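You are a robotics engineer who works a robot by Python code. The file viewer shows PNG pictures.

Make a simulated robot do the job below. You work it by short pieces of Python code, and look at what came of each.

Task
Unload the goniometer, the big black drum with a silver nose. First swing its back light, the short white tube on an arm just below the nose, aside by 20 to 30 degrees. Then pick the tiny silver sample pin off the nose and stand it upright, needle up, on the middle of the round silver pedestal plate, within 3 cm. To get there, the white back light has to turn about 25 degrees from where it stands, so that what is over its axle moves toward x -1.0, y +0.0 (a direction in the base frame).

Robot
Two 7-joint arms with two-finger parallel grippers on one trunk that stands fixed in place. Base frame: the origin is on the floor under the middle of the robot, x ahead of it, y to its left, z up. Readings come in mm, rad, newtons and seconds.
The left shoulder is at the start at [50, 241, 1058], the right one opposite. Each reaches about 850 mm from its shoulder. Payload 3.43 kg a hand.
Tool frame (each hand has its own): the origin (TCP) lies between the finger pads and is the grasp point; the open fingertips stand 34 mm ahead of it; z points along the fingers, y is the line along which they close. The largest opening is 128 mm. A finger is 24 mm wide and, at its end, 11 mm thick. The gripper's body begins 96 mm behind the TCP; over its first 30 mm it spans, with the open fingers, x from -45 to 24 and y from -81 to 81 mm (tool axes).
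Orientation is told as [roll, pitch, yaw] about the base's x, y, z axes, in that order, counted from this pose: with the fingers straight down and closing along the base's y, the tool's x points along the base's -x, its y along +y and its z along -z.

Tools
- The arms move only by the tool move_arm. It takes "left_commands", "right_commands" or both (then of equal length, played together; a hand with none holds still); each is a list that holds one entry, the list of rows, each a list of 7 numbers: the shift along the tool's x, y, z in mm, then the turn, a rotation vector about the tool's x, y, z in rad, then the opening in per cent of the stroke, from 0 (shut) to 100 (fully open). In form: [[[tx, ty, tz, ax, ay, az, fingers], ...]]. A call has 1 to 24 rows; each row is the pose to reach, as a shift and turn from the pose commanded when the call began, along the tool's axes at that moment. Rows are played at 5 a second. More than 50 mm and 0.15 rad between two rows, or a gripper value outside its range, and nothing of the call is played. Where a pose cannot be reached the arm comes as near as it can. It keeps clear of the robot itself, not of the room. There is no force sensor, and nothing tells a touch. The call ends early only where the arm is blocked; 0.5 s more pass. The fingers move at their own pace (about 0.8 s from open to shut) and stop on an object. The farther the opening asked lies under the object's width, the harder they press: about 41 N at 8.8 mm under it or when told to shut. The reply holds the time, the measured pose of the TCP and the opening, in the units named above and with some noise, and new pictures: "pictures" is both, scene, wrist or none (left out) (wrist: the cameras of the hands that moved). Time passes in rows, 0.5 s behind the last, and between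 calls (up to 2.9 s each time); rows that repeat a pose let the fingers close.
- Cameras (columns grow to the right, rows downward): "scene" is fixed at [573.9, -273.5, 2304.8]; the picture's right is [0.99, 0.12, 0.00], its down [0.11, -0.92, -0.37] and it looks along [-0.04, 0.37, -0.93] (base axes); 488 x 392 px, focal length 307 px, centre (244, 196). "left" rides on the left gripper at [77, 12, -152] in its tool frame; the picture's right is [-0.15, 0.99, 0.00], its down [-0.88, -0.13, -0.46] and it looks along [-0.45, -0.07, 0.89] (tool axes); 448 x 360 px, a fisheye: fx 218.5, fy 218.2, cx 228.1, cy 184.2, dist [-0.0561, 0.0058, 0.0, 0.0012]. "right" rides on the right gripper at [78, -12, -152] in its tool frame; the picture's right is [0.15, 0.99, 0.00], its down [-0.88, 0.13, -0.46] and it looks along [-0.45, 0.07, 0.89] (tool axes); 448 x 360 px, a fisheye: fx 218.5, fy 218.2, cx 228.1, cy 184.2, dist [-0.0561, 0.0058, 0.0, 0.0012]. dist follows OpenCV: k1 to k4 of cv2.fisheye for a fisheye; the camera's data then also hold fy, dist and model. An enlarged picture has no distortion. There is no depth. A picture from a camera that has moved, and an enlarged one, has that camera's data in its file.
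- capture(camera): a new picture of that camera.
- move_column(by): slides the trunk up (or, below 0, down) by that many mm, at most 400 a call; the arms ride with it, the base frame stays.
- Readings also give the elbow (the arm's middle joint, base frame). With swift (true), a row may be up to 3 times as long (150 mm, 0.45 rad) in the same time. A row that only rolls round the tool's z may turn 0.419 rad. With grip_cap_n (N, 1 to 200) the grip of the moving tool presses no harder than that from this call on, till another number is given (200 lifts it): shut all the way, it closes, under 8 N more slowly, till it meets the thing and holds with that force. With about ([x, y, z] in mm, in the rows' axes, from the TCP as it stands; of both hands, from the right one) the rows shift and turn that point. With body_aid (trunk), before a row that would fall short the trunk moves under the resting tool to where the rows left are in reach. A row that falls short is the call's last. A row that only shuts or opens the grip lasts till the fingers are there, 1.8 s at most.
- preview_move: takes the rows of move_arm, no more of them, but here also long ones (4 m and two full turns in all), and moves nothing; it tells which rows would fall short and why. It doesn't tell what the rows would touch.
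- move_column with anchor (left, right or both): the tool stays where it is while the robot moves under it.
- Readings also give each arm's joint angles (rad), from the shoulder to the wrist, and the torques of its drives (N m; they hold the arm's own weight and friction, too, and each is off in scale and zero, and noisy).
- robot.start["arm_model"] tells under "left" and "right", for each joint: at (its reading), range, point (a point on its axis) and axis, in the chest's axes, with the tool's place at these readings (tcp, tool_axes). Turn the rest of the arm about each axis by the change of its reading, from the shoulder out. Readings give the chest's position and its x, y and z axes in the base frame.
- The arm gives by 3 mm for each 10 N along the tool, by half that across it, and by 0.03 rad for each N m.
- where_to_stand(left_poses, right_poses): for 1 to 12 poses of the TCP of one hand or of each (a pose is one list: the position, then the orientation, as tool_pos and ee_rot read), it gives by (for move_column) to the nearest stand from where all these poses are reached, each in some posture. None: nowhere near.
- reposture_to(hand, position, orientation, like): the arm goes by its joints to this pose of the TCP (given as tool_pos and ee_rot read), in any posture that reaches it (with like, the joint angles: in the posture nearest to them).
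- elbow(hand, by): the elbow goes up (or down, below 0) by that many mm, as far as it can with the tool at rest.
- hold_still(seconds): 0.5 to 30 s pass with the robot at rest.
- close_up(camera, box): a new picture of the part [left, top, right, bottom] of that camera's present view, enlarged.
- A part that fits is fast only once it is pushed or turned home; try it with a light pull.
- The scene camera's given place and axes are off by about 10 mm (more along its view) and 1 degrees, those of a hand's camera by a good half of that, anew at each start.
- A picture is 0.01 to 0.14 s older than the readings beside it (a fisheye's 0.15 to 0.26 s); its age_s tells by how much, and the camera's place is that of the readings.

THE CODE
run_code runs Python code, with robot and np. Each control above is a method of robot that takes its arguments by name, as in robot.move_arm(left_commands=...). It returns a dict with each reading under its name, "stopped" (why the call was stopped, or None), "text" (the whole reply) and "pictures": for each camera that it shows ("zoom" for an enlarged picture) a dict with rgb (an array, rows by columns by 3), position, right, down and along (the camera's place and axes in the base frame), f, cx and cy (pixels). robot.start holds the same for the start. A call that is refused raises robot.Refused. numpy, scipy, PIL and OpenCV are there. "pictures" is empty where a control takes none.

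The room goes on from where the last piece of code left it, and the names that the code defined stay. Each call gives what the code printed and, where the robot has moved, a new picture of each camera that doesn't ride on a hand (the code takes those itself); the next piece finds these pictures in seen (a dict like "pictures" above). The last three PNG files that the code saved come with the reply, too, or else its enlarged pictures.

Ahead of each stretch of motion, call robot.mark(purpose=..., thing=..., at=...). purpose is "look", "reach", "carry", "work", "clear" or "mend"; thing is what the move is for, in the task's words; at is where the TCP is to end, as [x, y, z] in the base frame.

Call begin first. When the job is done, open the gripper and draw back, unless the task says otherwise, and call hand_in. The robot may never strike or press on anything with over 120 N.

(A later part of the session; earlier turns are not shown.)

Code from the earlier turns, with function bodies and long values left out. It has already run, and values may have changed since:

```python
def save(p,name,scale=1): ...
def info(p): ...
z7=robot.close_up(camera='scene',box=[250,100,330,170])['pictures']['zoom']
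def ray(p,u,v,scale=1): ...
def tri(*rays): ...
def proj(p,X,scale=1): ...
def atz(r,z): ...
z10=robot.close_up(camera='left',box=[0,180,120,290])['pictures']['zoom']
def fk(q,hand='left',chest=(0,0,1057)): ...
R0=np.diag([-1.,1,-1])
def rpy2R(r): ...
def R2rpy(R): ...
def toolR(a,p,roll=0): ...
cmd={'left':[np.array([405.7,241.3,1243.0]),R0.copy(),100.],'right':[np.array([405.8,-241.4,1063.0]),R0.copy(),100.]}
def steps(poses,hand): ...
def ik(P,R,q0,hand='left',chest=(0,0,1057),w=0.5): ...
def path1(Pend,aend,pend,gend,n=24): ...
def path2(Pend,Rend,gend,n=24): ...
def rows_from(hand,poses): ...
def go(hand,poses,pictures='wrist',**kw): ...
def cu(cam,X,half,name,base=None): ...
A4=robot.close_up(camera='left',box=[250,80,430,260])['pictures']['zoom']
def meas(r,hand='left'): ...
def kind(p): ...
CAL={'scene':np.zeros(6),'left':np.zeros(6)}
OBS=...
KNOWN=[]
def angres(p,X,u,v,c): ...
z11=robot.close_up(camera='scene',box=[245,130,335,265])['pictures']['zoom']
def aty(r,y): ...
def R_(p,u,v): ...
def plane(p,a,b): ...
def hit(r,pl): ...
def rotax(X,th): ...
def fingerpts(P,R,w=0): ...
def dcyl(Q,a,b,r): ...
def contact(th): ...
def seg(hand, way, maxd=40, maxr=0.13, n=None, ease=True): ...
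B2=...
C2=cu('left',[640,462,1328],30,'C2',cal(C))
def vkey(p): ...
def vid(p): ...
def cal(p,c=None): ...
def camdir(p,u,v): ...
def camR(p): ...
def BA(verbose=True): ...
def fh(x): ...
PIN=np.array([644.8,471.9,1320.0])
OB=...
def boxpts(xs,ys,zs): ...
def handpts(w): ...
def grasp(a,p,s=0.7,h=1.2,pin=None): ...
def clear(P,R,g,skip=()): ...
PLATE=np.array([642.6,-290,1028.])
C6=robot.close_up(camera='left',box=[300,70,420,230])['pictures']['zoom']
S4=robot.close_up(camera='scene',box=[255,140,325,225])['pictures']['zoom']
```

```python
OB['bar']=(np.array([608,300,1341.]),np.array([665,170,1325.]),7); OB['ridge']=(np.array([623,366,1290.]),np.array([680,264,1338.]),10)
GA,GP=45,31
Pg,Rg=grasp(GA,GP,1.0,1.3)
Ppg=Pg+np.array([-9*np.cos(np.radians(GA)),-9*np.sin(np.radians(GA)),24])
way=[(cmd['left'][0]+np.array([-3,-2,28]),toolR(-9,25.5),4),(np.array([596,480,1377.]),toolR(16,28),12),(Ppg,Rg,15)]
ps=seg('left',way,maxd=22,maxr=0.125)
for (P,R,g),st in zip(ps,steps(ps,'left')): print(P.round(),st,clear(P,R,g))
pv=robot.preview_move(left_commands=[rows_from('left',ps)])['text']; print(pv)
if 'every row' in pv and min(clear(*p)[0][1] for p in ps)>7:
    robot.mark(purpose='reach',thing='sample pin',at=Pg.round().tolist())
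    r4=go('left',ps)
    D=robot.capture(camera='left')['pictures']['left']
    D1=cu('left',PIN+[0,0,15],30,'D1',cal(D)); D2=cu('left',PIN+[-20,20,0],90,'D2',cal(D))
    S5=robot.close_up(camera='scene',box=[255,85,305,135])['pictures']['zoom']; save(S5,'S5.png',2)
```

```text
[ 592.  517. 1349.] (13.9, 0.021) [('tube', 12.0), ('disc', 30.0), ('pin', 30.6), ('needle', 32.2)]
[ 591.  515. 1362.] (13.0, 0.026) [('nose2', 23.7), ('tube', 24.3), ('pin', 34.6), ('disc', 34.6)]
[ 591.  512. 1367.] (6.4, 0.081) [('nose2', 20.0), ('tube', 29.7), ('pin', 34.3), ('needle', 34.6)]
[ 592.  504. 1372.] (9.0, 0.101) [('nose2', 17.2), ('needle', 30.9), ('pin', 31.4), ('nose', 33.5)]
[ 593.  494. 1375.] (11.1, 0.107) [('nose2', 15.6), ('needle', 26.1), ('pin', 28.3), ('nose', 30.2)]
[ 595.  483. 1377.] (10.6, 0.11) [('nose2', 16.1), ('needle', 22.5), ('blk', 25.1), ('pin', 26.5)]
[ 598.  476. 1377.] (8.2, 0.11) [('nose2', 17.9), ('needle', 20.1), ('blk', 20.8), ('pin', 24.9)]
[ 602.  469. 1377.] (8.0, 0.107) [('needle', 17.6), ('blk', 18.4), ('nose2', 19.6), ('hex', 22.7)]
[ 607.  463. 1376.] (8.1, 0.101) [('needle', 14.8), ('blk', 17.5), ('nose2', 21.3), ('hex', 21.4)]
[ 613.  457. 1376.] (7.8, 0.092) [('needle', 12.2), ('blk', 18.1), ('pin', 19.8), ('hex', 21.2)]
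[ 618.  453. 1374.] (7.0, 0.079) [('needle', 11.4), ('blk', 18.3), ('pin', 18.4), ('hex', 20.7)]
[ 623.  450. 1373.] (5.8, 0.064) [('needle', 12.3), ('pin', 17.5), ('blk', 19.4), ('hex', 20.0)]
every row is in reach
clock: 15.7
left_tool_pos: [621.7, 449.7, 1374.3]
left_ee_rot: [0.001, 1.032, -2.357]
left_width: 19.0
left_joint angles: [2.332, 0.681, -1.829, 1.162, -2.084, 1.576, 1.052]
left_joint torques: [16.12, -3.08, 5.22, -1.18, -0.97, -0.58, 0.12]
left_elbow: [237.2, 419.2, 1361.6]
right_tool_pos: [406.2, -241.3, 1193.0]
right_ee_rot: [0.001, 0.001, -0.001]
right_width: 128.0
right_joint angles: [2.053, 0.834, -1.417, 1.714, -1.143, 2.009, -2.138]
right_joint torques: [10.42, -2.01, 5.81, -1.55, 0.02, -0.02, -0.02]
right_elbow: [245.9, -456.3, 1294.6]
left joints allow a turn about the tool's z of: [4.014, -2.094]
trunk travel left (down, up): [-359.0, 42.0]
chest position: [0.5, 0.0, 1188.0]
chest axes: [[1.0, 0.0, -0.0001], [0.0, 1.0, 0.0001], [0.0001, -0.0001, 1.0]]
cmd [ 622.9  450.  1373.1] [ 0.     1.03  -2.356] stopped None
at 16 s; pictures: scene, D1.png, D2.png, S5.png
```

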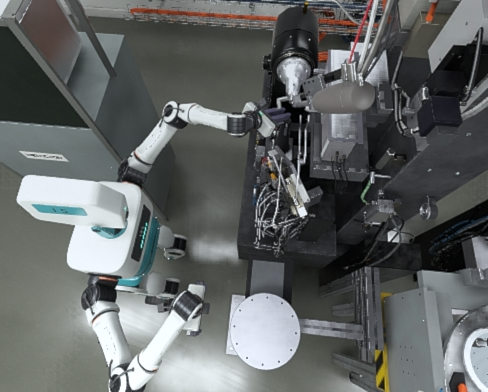

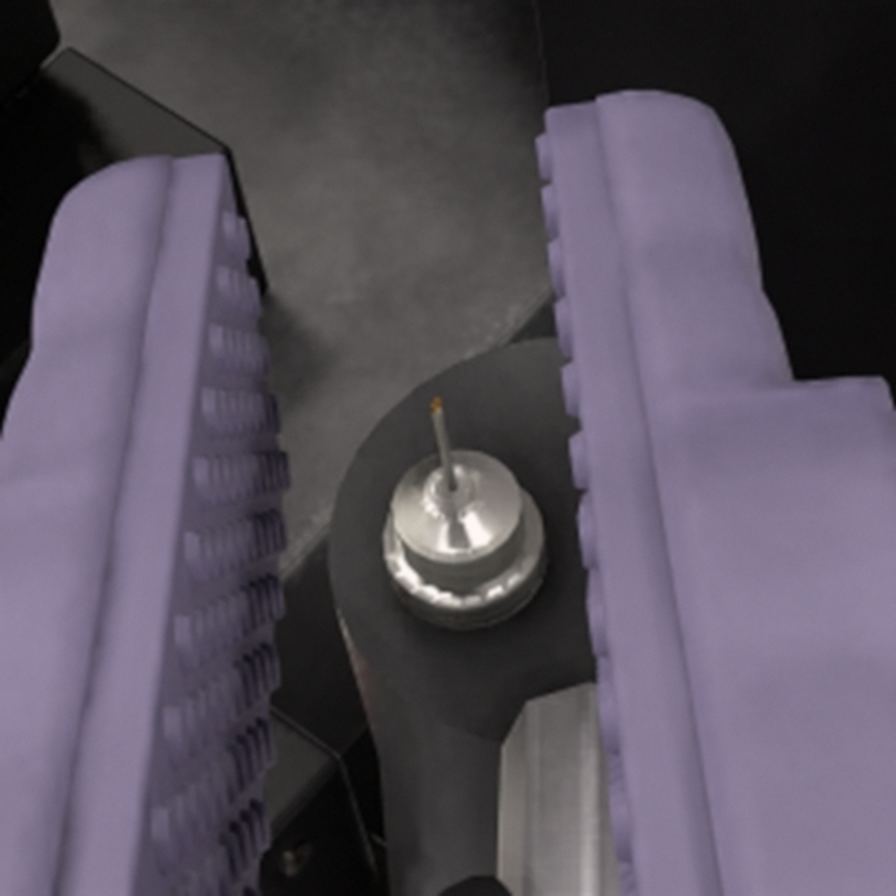

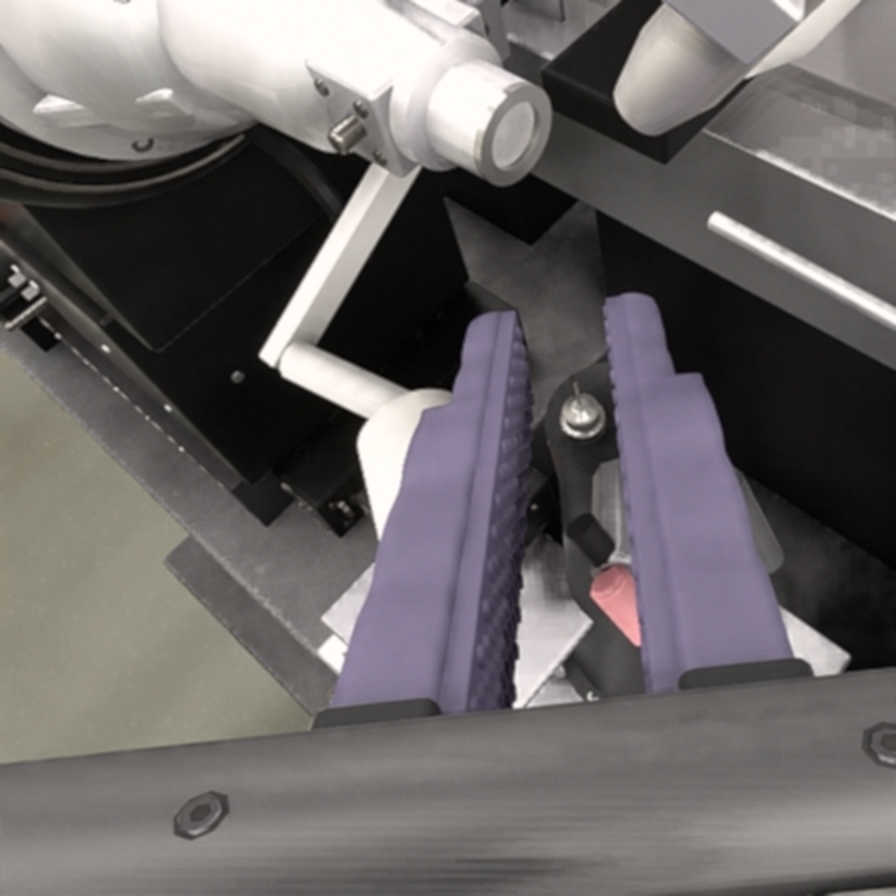

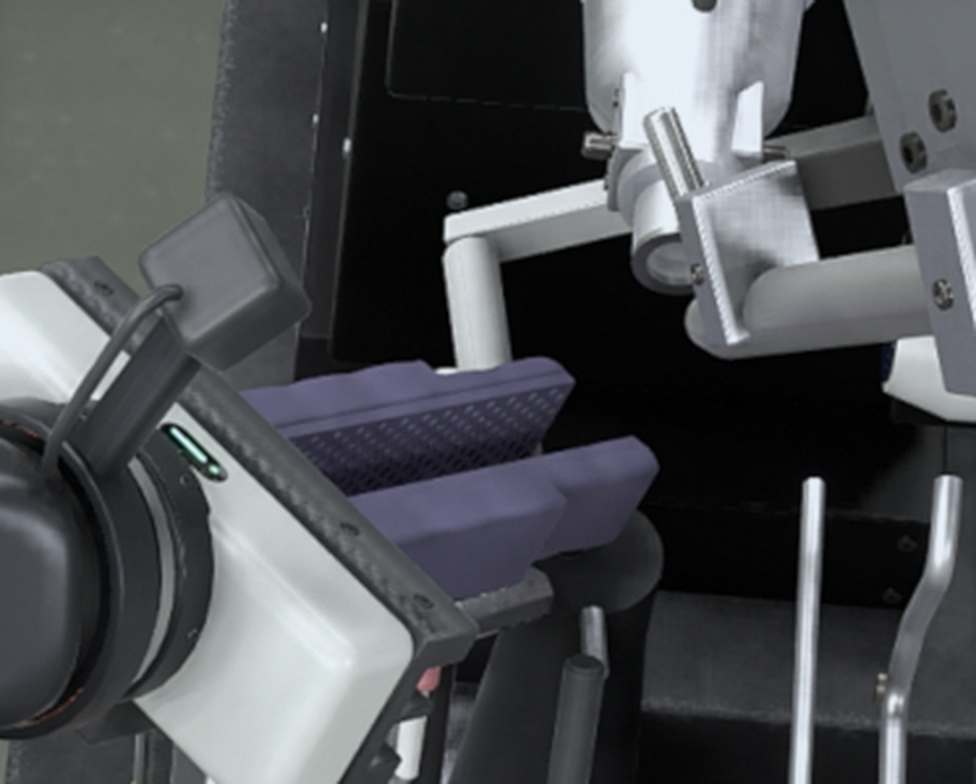

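```python
OBS['tip'].append((D1,436,404)); OBS['pinneck'].append((D1,451,485)); OBS['nose'].append((D2,518,133)); OBS['rod'].append((D2,714,220))
OBS['armcorner2']+= [(D2,259,355),(S5,446,215)]; OBS['s1'].append((D2,321,87)); OBS['s2'].append((D2,362,108)); OBS['s4'].append((D2,380,158)); OBS['sidescrew'].append((D2,338,141))
OBS['bodytop']=[(D1,457,503),(C2,284,480),(B2,242,382)]
P,R,w=meas(r4)
KNOWN=KNOWN[:7]
for (sy,sx),p,u,v in [((-1,12),D1,224,154),((1,12),D1,546,108),((-1,12),S5,575,381),((1,12),S5,636,436)]:
    KNOWN.append((P+R@np.array([sx*0.97,sy*(w/2+0.3),34]),p,u,v))
PT=BA()
print('fingertips',[(sy,sx,proj(cal(D1,CAL['left']),P+R@np.array([sx*.97,sy*(w/2+.3),34]),2).round()) for sy in (-1,1) for sx in (12,-12)])
for k in ('tip','pinneck','bodytop','disc'): print(k,(R.T@(PT[k]-P)).round(1))
```

```text
{'scene': [0.0082, -0.0018, 0.0195, -2.2523, -10.6429, -1.5808], 'left': [-0.0056, 0.0009, -0.0007, -2.4051, -4.6738, -6.1917]}
[[-2.500e-03  2.000e-03 -8.000e-04  3.102e-01  2.800e-03 -1.489e-01]
 [-7.000e-04 -6.000e-04  8.800e-03  1.762e-01 -8.600e-02 -9.695e-01]
 [-3.100e-03  1.200e-03 -1.600e-03  2.738e-01  7.004e-01 -1.560e-02]
 [-6.000e-04  3.100e-03 -2.000e-04  7.916e-01  2.594e-01 -1.810e-02]
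 [ 1.500e-03 -1.000e-03 -2.600e-03 -4.771e-01  1.022e-01  3.819e-01]]
tip [ 643.9  471.7 1341.8] [0.2 0.9 0.2 0.1 0.1 0.3]
mouth [ 593.7  488.5 1350.8] [0.2 0.4 0.2 0.1]
nose [ 659.1  492.6 1398.9] [0.9 0.7 0.5]
rod [ 699.3  470.3 1350.8] [1.1 0.7 0.2 0.4 0.4]
wblock [ 627.4  527.8 1258.8] [0.5 1.  1.1]
armcorner [ 600.2  591.2 1344.1] [0.3 0.2 0.2]
topscrew [ 659.9  548.4 1427. ] [0.2 0.1 0.1]
sidescrew [ 636.6  525.6 1398.2] [0.2 0.1 0.1 0. ]
pink [ 610.2  434.6 1335.6] [0.5 0.4 0. ]
blackrod [ 615.2  445.5 1341.6] [0.4 0.2 0.1 0.2]
handle [ 650.2  430.8 1325.6] [0.6 0.3 0.2 0.5]
disc [ 649.9  467.2 1319.8] [0.4 0.1 0.1 0.2]
pinneck [ 643.8  471.8 1330.7] [0.3 0.4 0.2 0.2 0.2]
h0 [ 642.1 -170.1 1030.1] [0.2 0.5 0.7]
h1 [ 701.5 -185.1 1029.5] [0.1 0.6]
h2 [ 744.6 -228.6 1029.6] [0.1 0.4]
h3 [ 760.8 -287.9 1029.6] [0.1 0.5]
h4 [ 744.4 -346.5 1028.8] [0.  1.  1.6]
h5 [ 701.1 -389.9 1030.7] [0.1 0.1 0.5]
h6 [ 642.2 -406.5 1027.6] [0.  0.1]
h8 [ 539.8 -347.3 1029.1] [0.1 0.5]
h9 [ 524.1 -288.4 1029.3] [0.2 0.7]
h10 [ 539.6 -228.5 1030.3] [0.1 0.3 0.2]
h11 [ 582.7 -185.9 1029.8] [0.2 0.4 0.6]
s1 [ 642.1  533.8 1405.2] [0.1 0.1 0.1]
s2 [ 642.6  520.9 1404.9] [0.1 0.1 0.1]
s3 [ 642.3  533.8 1391.1] [0. 0. 0.]
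s4 [ 642.2  520.9 1391.2] [0.1 0.  0.  0. ]
hexA [ 636.1  454.5 1330.1] [0.1 0.6 0.4]
hexB [ 633.4  458.9 1327.2] [0.1 0. ]
armcorner2 [ 609.3  591.2 1292. ] [0.2 0.2 0.3 0.2]
mouth2 [ 600.5  487.8 1294.8] [0.1 0. ]
bodytop [ 643.7  471.8 1328.2] [0.1 0.1 0. ]
[1.3 0.4 1.5 0.5 1.5 0.6 0.7 0.2 1.1 0.7 2.1]
fingertips [(-1, 12, array([225., 157.])), (-1, -12, array([284., 477.])), (1, 12, array([530., 114.])), (1, -12, array([574., 439.]))]
tip [-11.9   0.1  43.5]
pinneck [-21.4  -0.1  49.2]
bodytop [-23.6  -0.1  50.4]
disc [-30.3   7.5  55.7]
at 16 s; pictures: none, as the robot has not moved
```

```python
def intool(X,pic,r):
    P,R,w=meas(r); a=cal(pic); b=cal(pic,CAL['left'])
    Xp=b['position']+camR(b)@(camR(a).T@(X-a['position']))
    return R.T@(Xp-P)
PIN=np.array([643.8,471.8,1320.2])
tgt=PIN+np.array([1.2*np.cos(np.radians(GA)),1.2*np.sin(np.radians(GA)),1.2])
d=intool(tgt,D1,r4)-np.array([-12,0.5,34]); print(d,Rg@d)
P0=cmd['left'][0].copy(); Pg=P0+Rg@d
ps=[(P0+(Pg-P0)*np.array([min(1,s*1.15),min(1,s*1.15),s]),Rg,15) for s in (0.25,0.55,0.8,0.94,1.0)]
robot.mark(purpose='reach',thing='sample pin',at=Pg.round().tolist())
r5=go('left',ps)
E=robot.capture(camera='left')['pictures']['left']
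E1=cu('left',PIN+[0,0,10],30,'E1',cal(E)); E2=cu('left',PIN+[-15,-15,10],60,'E2',cal(E))
S6=robot.close_up(camera='scene',box=[270,105,300,135])['pictures']['zoom']; save(S6,'S6.png',2)
```

```text
[-16.9207761    0.11048942  20.52079664] [  6.35363822   6.19738258 -25.07292757]
clock: 17.0
left_tool_pos: [629.2, 456.8, 1349.1]
left_ee_rot: [-0.001, 1.032, -2.357]
left_width: 19.0
left_joint angles: [2.297, 0.719, -1.84, 1.213, -2.105, 1.548, 1.093]
left_joint torques: [16.2, -3.26, 5.53, -1.63, -0.93, -0.63, 0.07]
left_elbow: [237.5, 431.3, 1345.6]
right_tool_pos: [406.1, -241.0, 1193.1]
right_ee_rot: [0.001, 0.001, -0.001]
right_width: 128.0
right_joint angles: [2.053, 0.834, -1.417, 1.714, -1.143, 2.009, -2.138]
right_joint torques: [10.69, -2.21, 5.46, -1.46, -0.01, 0.01, -0.03]
right_elbow: [245.9, -456.3, 1294.6]
left joints allow a turn about the tool's z of: [4.189, -1.92]
trunk travel left (down, up): [-359.0, 42.0]
chest position: [0.4, 0.2, 1188.0]
chest axes: [[1.0, 0.0, 0.0], [0.0, 1.0, -0.0001], [0.0, 0.0001, 1.0]]
cmd [ 629.3  456.2 1348. ] [-0.     1.03  -2.356] stopped None
at 17 s; pictures: scene, E1.png, E2.png, S6.png
```

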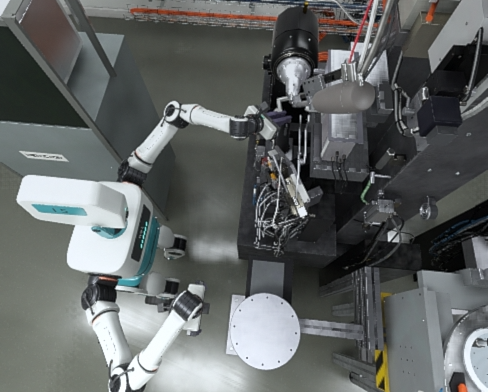

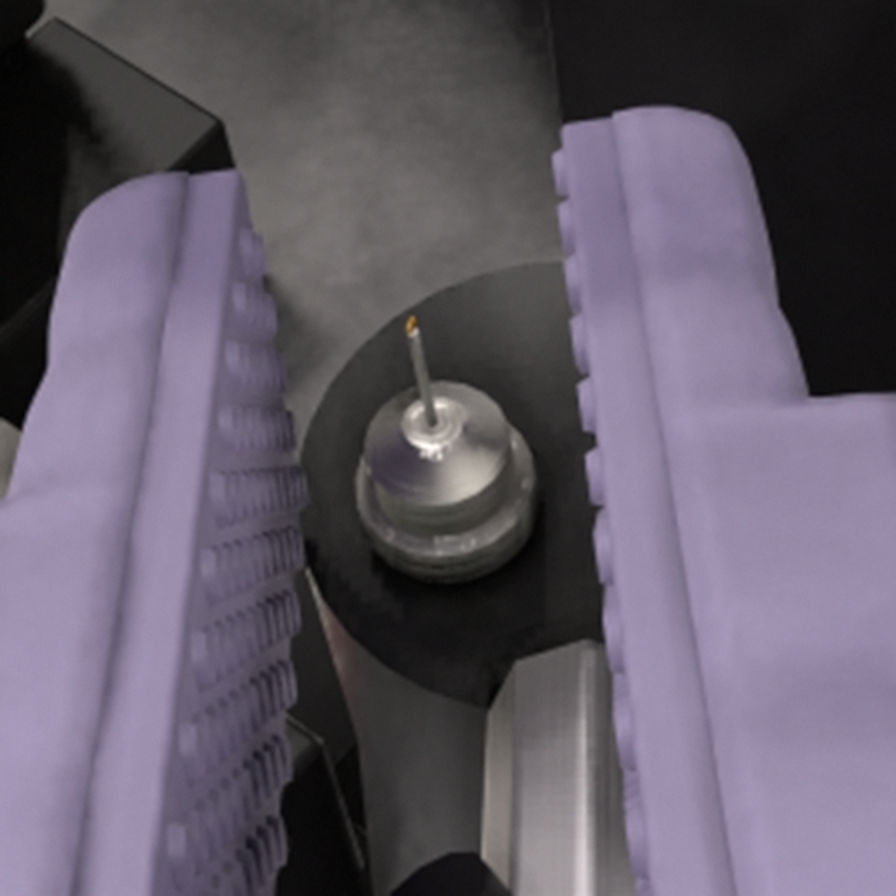

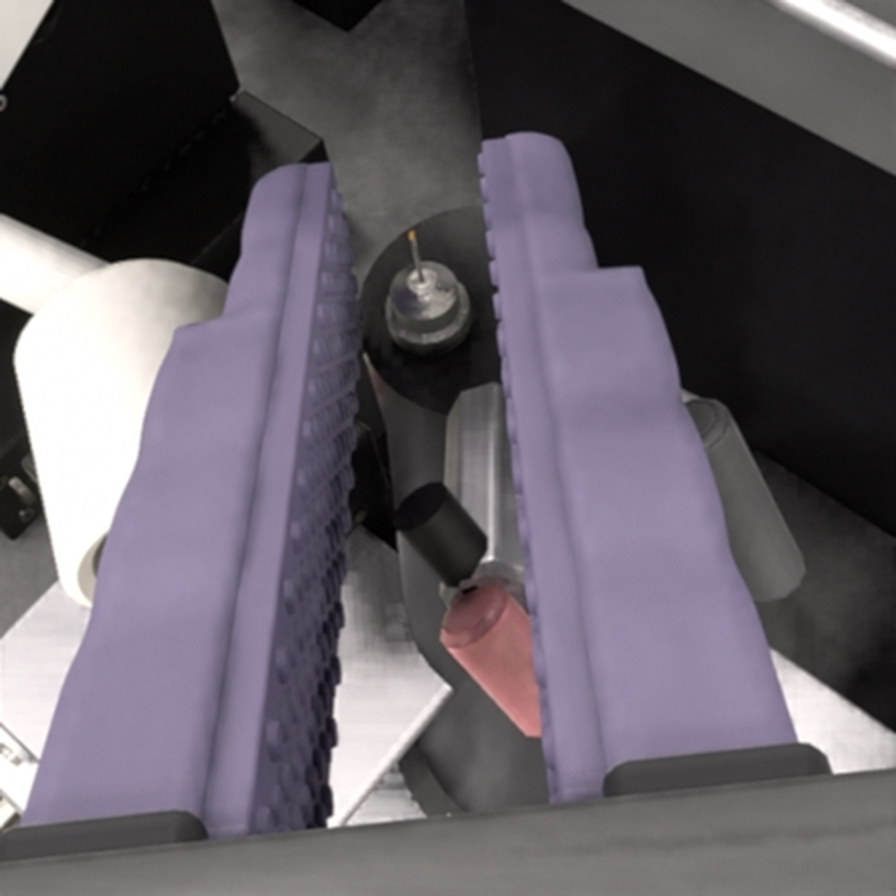

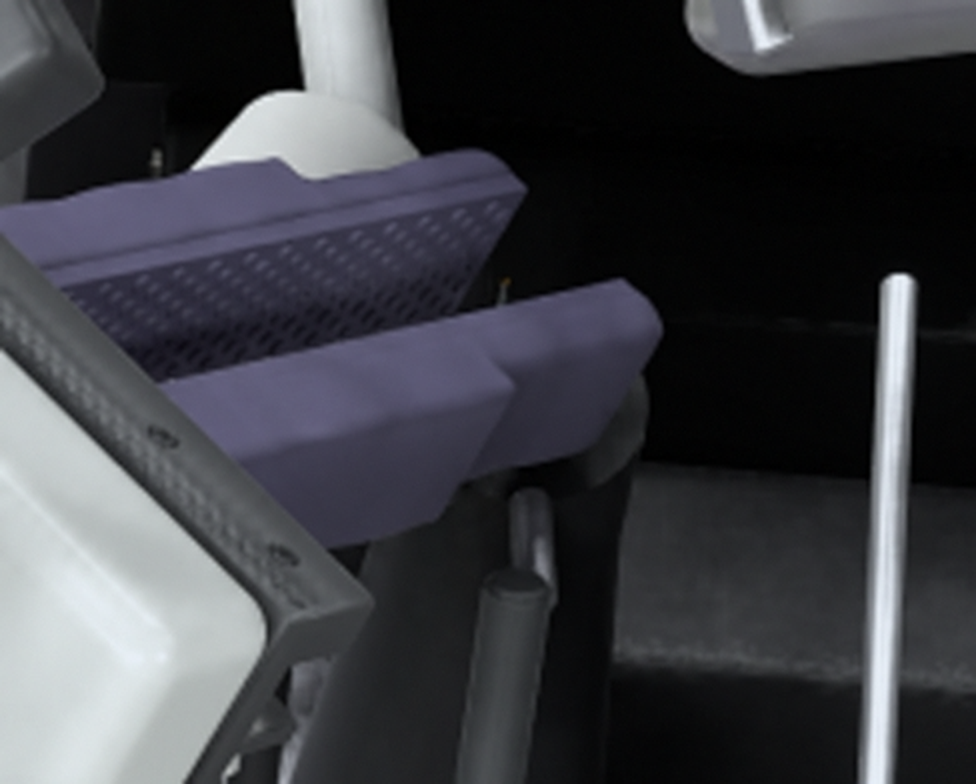

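```python
P,R,w=meas(r5)
c=lambda p:cal(p,CAL[kind(p)])
T=lambda a,b:tri(ray(c(E1),*a,2),ray(c(S6),*b,2))
tip=T((411,323),(506,283)); fl=T((238,170),(527,189)); fr=T((563,125),(625,279)); print(tip,fl,fr)
mid=(fl[0]+fr[0])/2; corner=mid-R@np.array([23.5,0,0])
print('tool',(R.T@(fl[0]-P)).round(1),(R.T@(fr[0]-P)).round(1),(R.T@(tip[0]-P)).round(1))
base=tip[0]-np.array([0,0,21.7]); dd=corner-base
print('corner rel. pin base: along',dd@[.7071,.7071,0],'lateral',dd@[.7071,-.7071,0],'up',dd[2])
```

```text
(array([ 645. ,  474.7, 1338.9]), [0.9, 0.9]) (array([ 647. ,  490.6, 1340.5]), [1.0, 1.0]) (array([ 662. ,  476. , 1340.2]), [0.8, 0.8])
tool [ 11.3 -11.3  35.7] [11.2  9.6 36.1] [ 3.5 -1.5 25.7]
corner rel. pin base: along 0.7407039132058473 lateral 0.6266773168375572 up 2.9793175775241707
at 17 s; pictures: none, as the robot has not moved
```

```python
Pg=cmd['left'][0]+np.array([0.4,0.6,-1.0])
r6=go('left',[(Pg,Rg,15),(Pg,Rg,0),(Pg,Rg,0)],grip_cap_n=15)
F=robot.capture(camera='left')['pictures']['left']
F1=cu('left',PIN+[0,0,10],30,'F1',cal(F))
S7=robot.close_up(camera='scene',box=[270,105,300,135])['pictures']['zoom']; save(S7,'S7.png',2)
```

```text
clock: 18.5
left_tool_pos: [628.2, 457.7, 1347.7]
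left_ee_rot: [-0.001, 1.032, -2.359]
left_width: 10.4
left_joint angles: [2.295, 0.721, -1.84, 1.216, -2.107, 1.548, 1.094]
left_joint torques: [16.19, -3.3, 5.59, -1.09, -0.66, -0.78, 0.02]
left_elbow: [237.5, 431.3, 1345.6]
right_tool_pos: [406.0, -241.0, 1193.1]
right_ee_rot: [0.001, 0.001, -0.001]
right_width: 128.0
right_joint angles: [2.053, 0.834, -1.417, 1.714, -1.143, 2.009, -2.138]
right_joint torques: [10.66, -2.24, 5.33, -1.38, 0.01, -0.02, -0.01]
right_elbow: [245.9, -456.3, 1294.6]
left joints allow a turn about the tool's z of: [4.189, -1.92]
trunk travel left (down, up): [-359.0, 42.0]
chest position: [0.3, 0.2, 1188.0]
chest axes: [[1.0, 0.0, 0.0001], [0.0, 1.0, -0.0002], [-0.0001, 0.0002, 1.0]]
cmd [ 629.7  456.8 1347. ] [-0.     1.03  -2.356] stopped None
at 19 s; pictures: scene, F1.png, S7.png
```

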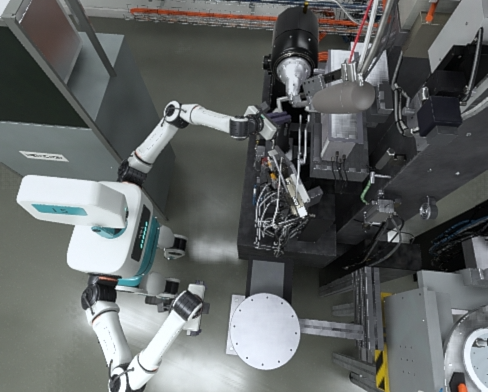

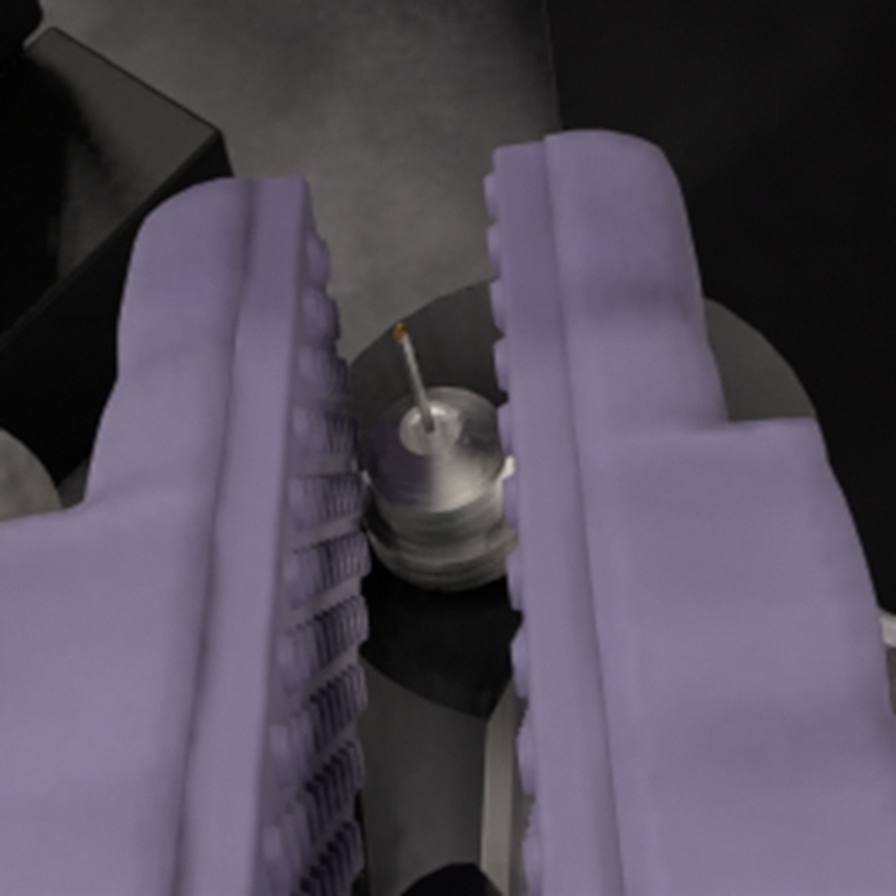

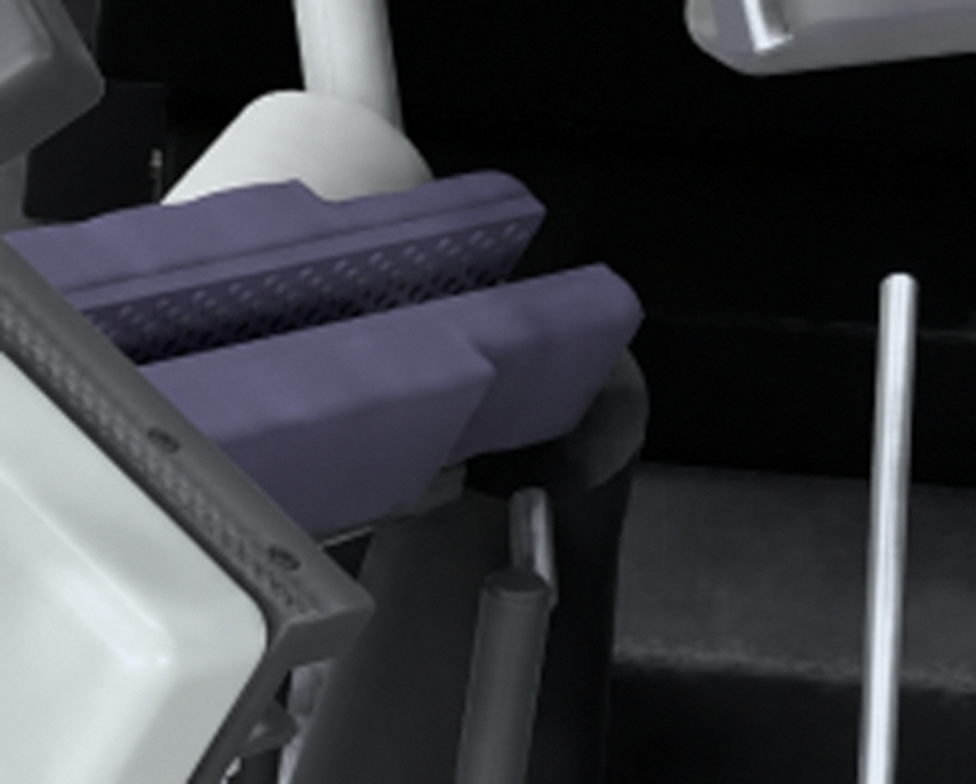

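```python
rt=robot.start['pictures']['right']
print('cabinet top corner',tri(ray(rt,75,325,2),R_(z10,400,65)))
Pfin,Rfin=grasp(-48,31,1.5,1.5,pin=np.array([642,-288,1029.5]))
robot.mark(purpose='carry',thing='sample pin',at=Pfin.round().tolist())
Pg=cmd['left'][0].copy(); gm=meas(r6)[0]
b=np.array([-.7071,-.7071,0])
ps=[(Pg+b*x+[0,0,z],Rg,0) for x,z in ((0,4),(0,13),(2,25),(8,36),(15,43))]
r7=go('left',ps)
G=robot.capture(camera='left')['pictures']['left']
G1=cu('left',PIN+b*15+[0,0,53],30,'G1',cal(G)); save(G,'G.png',2)
```

```text
cabinet top corner (array([  977.5, -1821.1,     5.4]), [7.8, 7.8])
clock: 20.0
left_tool_pos: [618.4, 446.0, 1391.5]
left_ee_rot: [0.001, 1.033, -2.361]
left_width: 10.4
left_joint angles: [2.346, 0.654, -1.808, 1.119, -2.08, 1.597, 1.018]
left_joint torques: [16.44, -2.41, 4.8, -1.21, -1.03, -0.58, 0.14]
left_elbow: [233.4, 414.8, 1364.5]
right_tool_pos: [406.1, -241.1, 1193.0]
right_ee_rot: [0.001, 0.001, -0.001]
right_width: 128.0
right_joint angles: [2.053, 0.834, -1.417, 1.714, -1.143, 2.009, -2.138]
right_joint torques: [10.66, -1.95, 5.44, -1.43, 0.02, -0.01, 0.0]
right_elbow: [245.9, -456.3, 1294.6]
left joints allow a turn about the tool's z of: [4.014, -2.094]
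trunk travel left (down, up): [-359.0, 42.0]
chest position: [0.5, 0.1, 1188.0]
chest axes: [[1.0, 0.0, -0.0001], [0.0, 1.0, 0.0], [0.0001, 0.0, 1.0]]
cmd [ 619.1  446.2 1390. ] [-0.     1.03  -2.356] stopped None
at 20 s; pictures: scene, G1.png, G.png
```

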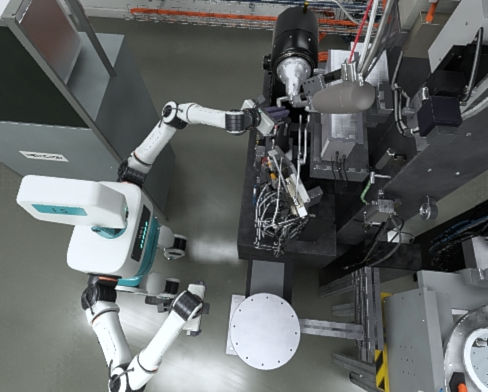

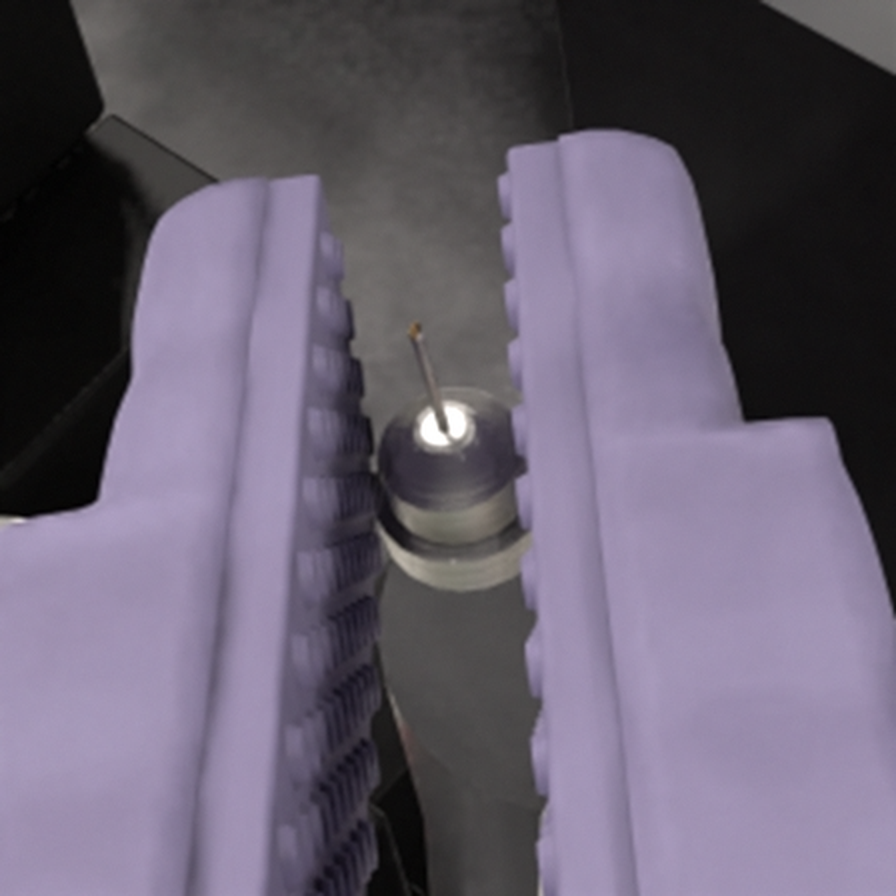

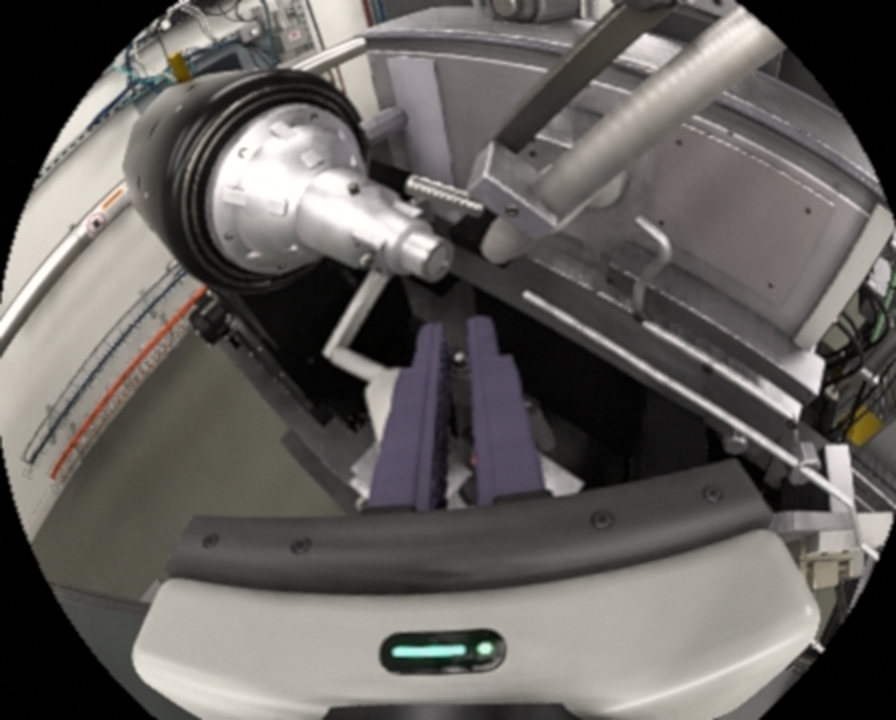

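```python
Ppre=Pfin+np.array([0,0,24])
way=[(np.array([578,375,1415.]),toolR(34,31),0),(np.array([552,170,1415.]),toolR(4,31),0),(np.array([580,-90,1310.]),toolR(-30,31),0),(np.array([617,-248,1145.]),toolR(-45,31),0),(Ppre,Rfin,0)]
ps=seg('left',way,maxd=45,maxr=0.14,n=24)
PR=cmd['right'][0]; t=np.clip(np.arange(1,25)/14,0,1); t=3*t**2-2*t**3
pr=[(PR+np.array([-35,-125,0])*x,R0,100) for x in t]
q=np.array(r7['left_joint angles'])
for (P,R,g),st in zip(ps,steps(ps,'left')):
    q,e=ik(P,R,q,chest=(0,0,1188)); print(P.round(),st,clear(P,R,8,('pin','needle'))[:2],q.round(2),round(e,1))
print(robot.preview_move(left_commands=[rows_from('left',ps)],right_commands=[rows_from('right',pr)])['text'])
```

```text
[ 605.  428. 1399.] (25.0, 0.053) [('blk', 28.5), ('noz', 33.6)] [ 2.38  0.67 -1.79  1.2  -2.05  1.63  1.02] 0.0
[ 591.  405. 1409.] (28.1, 0.06) [('blk', 41.9), ('pink', 42.1)] [ 2.41  0.69 -1.76  1.27 -2.02  1.65  1.01] 0.0
[ 579.  380. 1415.] (28.8, 0.067) [('pink', 57.4), ('blk', 62.0)] [ 2.43  0.7  -1.73  1.34 -1.98  1.67  1.01] 0.0
[ 572.  350. 1415.] (30.7, 0.081) [('bar', 62.4), ('pink', 75.4)] [ 2.44  0.7  -1.7   1.4  -1.94  1.67  1.02] 0.0
[ 566.  316. 1415.] (34.8, 0.089) [('bar', 43.4), ('ridge', 83.5)] [ 2.44  0.69 -1.67  1.46 -1.9   1.66  1.03] 0.0
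[ 560.  278. 1415.] (38.2, 0.094) [('bar', 48.0), ('ridge', 91.6)] [ 2.44  0.67 -1.63  1.5  -1.86  1.64  1.03] 0.0
[ 555.  238. 1415.] (40.4, 0.099) [('bar', 61.2), ('ridge', 104.4)] [ 2.43  0.64 -1.6   1.53 -1.82  1.61  1.03] 0.0
[ 553.  197. 1415.] (41.2, 0.103) [('bar', 77.5), ('ridge', 116.3)] [ 2.42  0.6  -1.56  1.53 -1.78  1.57  1.02] 0.0
[ 552.  156. 1415.] (40.6, 0.1) [('bar', 92.6), ('ridge', 137.6)] [ 2.41  0.55 -1.53  1.53 -1.75  1.53  1.  ] 0.0
[ 554.  115. 1408.] (41.9, 0.09) [('bar', 104.1), ('ridge', 165.1)] [ 2.38  0.49 -1.51  1.52 -1.74  1.47  1.  ] 0.0
[ 557.   73. 1396.] (44.1, 0.091) [('bar', 119.4), ('ridge', 197.5)] [ 2.34  0.44 -1.5   1.51 -1.74  1.41  0.99] 0.0
[ 562.   31. 1379.] (45.5, 0.092) [('bar', 146.5), ('ridge', 229.4)] [ 2.3   0.38 -1.5   1.51 -1.75  1.34  0.98] 0.0
[ 568.  -10. 1358.] (45.8, 0.092) [('bar', 177.3), ('ridge', 234.1)] [ 2.25  0.33 -1.5   1.49 -1.77  1.26  0.97] 0.0
[ 573.  -48. 1336.] (44.7, 0.091) [('bar', 173.6), ('ridge', 244.5)] [ 2.19  0.27 -1.5   1.47 -1.78  1.18  0.94] 0.0
[ 579.  -84. 1314.] (42.0, 0.09) [('bar', 178.8), ('ridge', 259.5)] [ 2.13  0.22 -1.5   1.43 -1.8   1.1   0.89] 0.0
[ 585. -116. 1292.] (40.0, 0.055) [('bar', 194.5), ('ridge', 278.9)] [ 2.09  0.15 -1.52  1.39 -1.82  1.03  0.88] 0.0
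[ 591. -148. 1266.] (41.0, 0.046) [('bar', 212.5), ('ridge', 295.2)] [ 2.04  0.08 -1.54  1.33 -1.85  0.97  0.86] 0.0
[ 597. -177. 1239.] (40.6, 0.044) [('bar', 226.3), ('ridge', 311.6)] [ 1.98  0.01 -1.56  1.26 -1.88  0.91  0.84] 0.0
[ 603. -203. 1210.] (38.8, 0.042) [('bar', 241.2), ('ridge', 329.6)] [ 1.92 -0.05 -1.58  1.19 -1.9   0.84  0.8 ] 0.0
[ 609. -225. 1182.] (36.0, 0.04) [('bar', 257.8), ('ridge', 347.6)] [ 1.87 -0.11 -1.6   1.12 -1.91  0.78  0.75] 0.0
[ 615. -242. 1156.] (32.3, 0.037) [('bar', 274.2), ('ridge', 364.4)] [ 1.81 -0.16 -1.62  1.04 -1.91  0.72  0.69] 0.0
[ 620. -255. 1130.] (28.8, 0.028) [('bar', 289.7), ('ridge', 379.9)] [ 1.75 -0.2  -1.63  0.97 -1.9   0.67  0.64] 0.0
[ 624. -265. 1106.] (27.1, 0.021) [('bar', 304.3), ('ridge', 394.1)] [ 1.7  -0.24 -1.65  0.91 -1.9   0.62  0.59] 0.0
[ 628. -272. 1083.] (24.1, 0.018) [('bar', 317.7), ('ridge', 406.5)] [ 1.65 -0.27 -1.66  0.85 -1.89  0.58  0.53] 0.0
every row is in reach
at 20 s; pictures: scene
```

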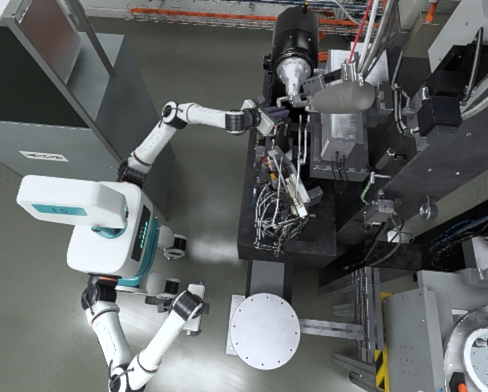

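```python
r8=robot.move_arm(left_commands=[rows_from('left',ps)],right_commands=[rows_from('right',pr)])
print(r8['text'],r8['stopped'])
if r8['stopped'] is None:
    cmd['left']=list(ps[-1]); cmd['right']=list(pr[-1])
print(cmd['left'][0],R2rpy(cmd['left'][1]))
Hh=robot.capture(camera='left')['pictures']['left']; save(Hh,'H.png',2)
Pm,Rm,_=meas(r8)
H1=cu('left',Pm+Rm@np.array([-5,0,30]),30,'H1',cal(Hh))
S8=robot.close_up(camera='scene',box=[220,288,310,374])['pictures']['zoom']; save(S8,'S8.png',2)
```

```text
clock: 25.2
left_tool_pos: [627.9, -271.8, 1084.0]
left_ee_rot: [-0.002, 1.029, 2.305]
left_width: 10.4
left_joint angles: [1.653, -0.272, -1.646, 0.846, -1.888, 0.585, 0.522]
left_joint torques: [20.32, 0.97, 5.43, -0.39, -0.39, -0.94, 0.14]
left_elbow: [343.5, 138.3, 1212.1]
right_tool_pos: [370.9, -365.8, 1193.1]
right_ee_rot: [0.001, 0.001, -0.001]
right_width: 128.0
right_joint angles: [2.4, 1.154, -1.803, 1.756, -1.127, 2.023, -2.473]
right_joint torques: [7.49, -6.07, 5.55, -2.03, -0.08, -0.04, -0.09]
right_elbow: [148.0, -517.0, 1290.7]
left joints allow a turn about the tool's z of: [3.491, -2.618]
right joints allow a turn about the tool's z of: [5.585, -0.524]
trunk travel left (down, up): [-359.0, 42.0]
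chest position: [0.4, 0.2, 1187.9]
chest axes: [[1.0, 0.0, 0.0], [0.0, 1.0, -0.0001], [0.0, 0.0001, 1.0]] None
[ 627.63829501 -272.0497107  1082.79730216] [-2.22044605e-16  1.02974426e+00  2.30383461e+00]
at 25 s; pictures: scene, H.png, H1.png, S8.png
```

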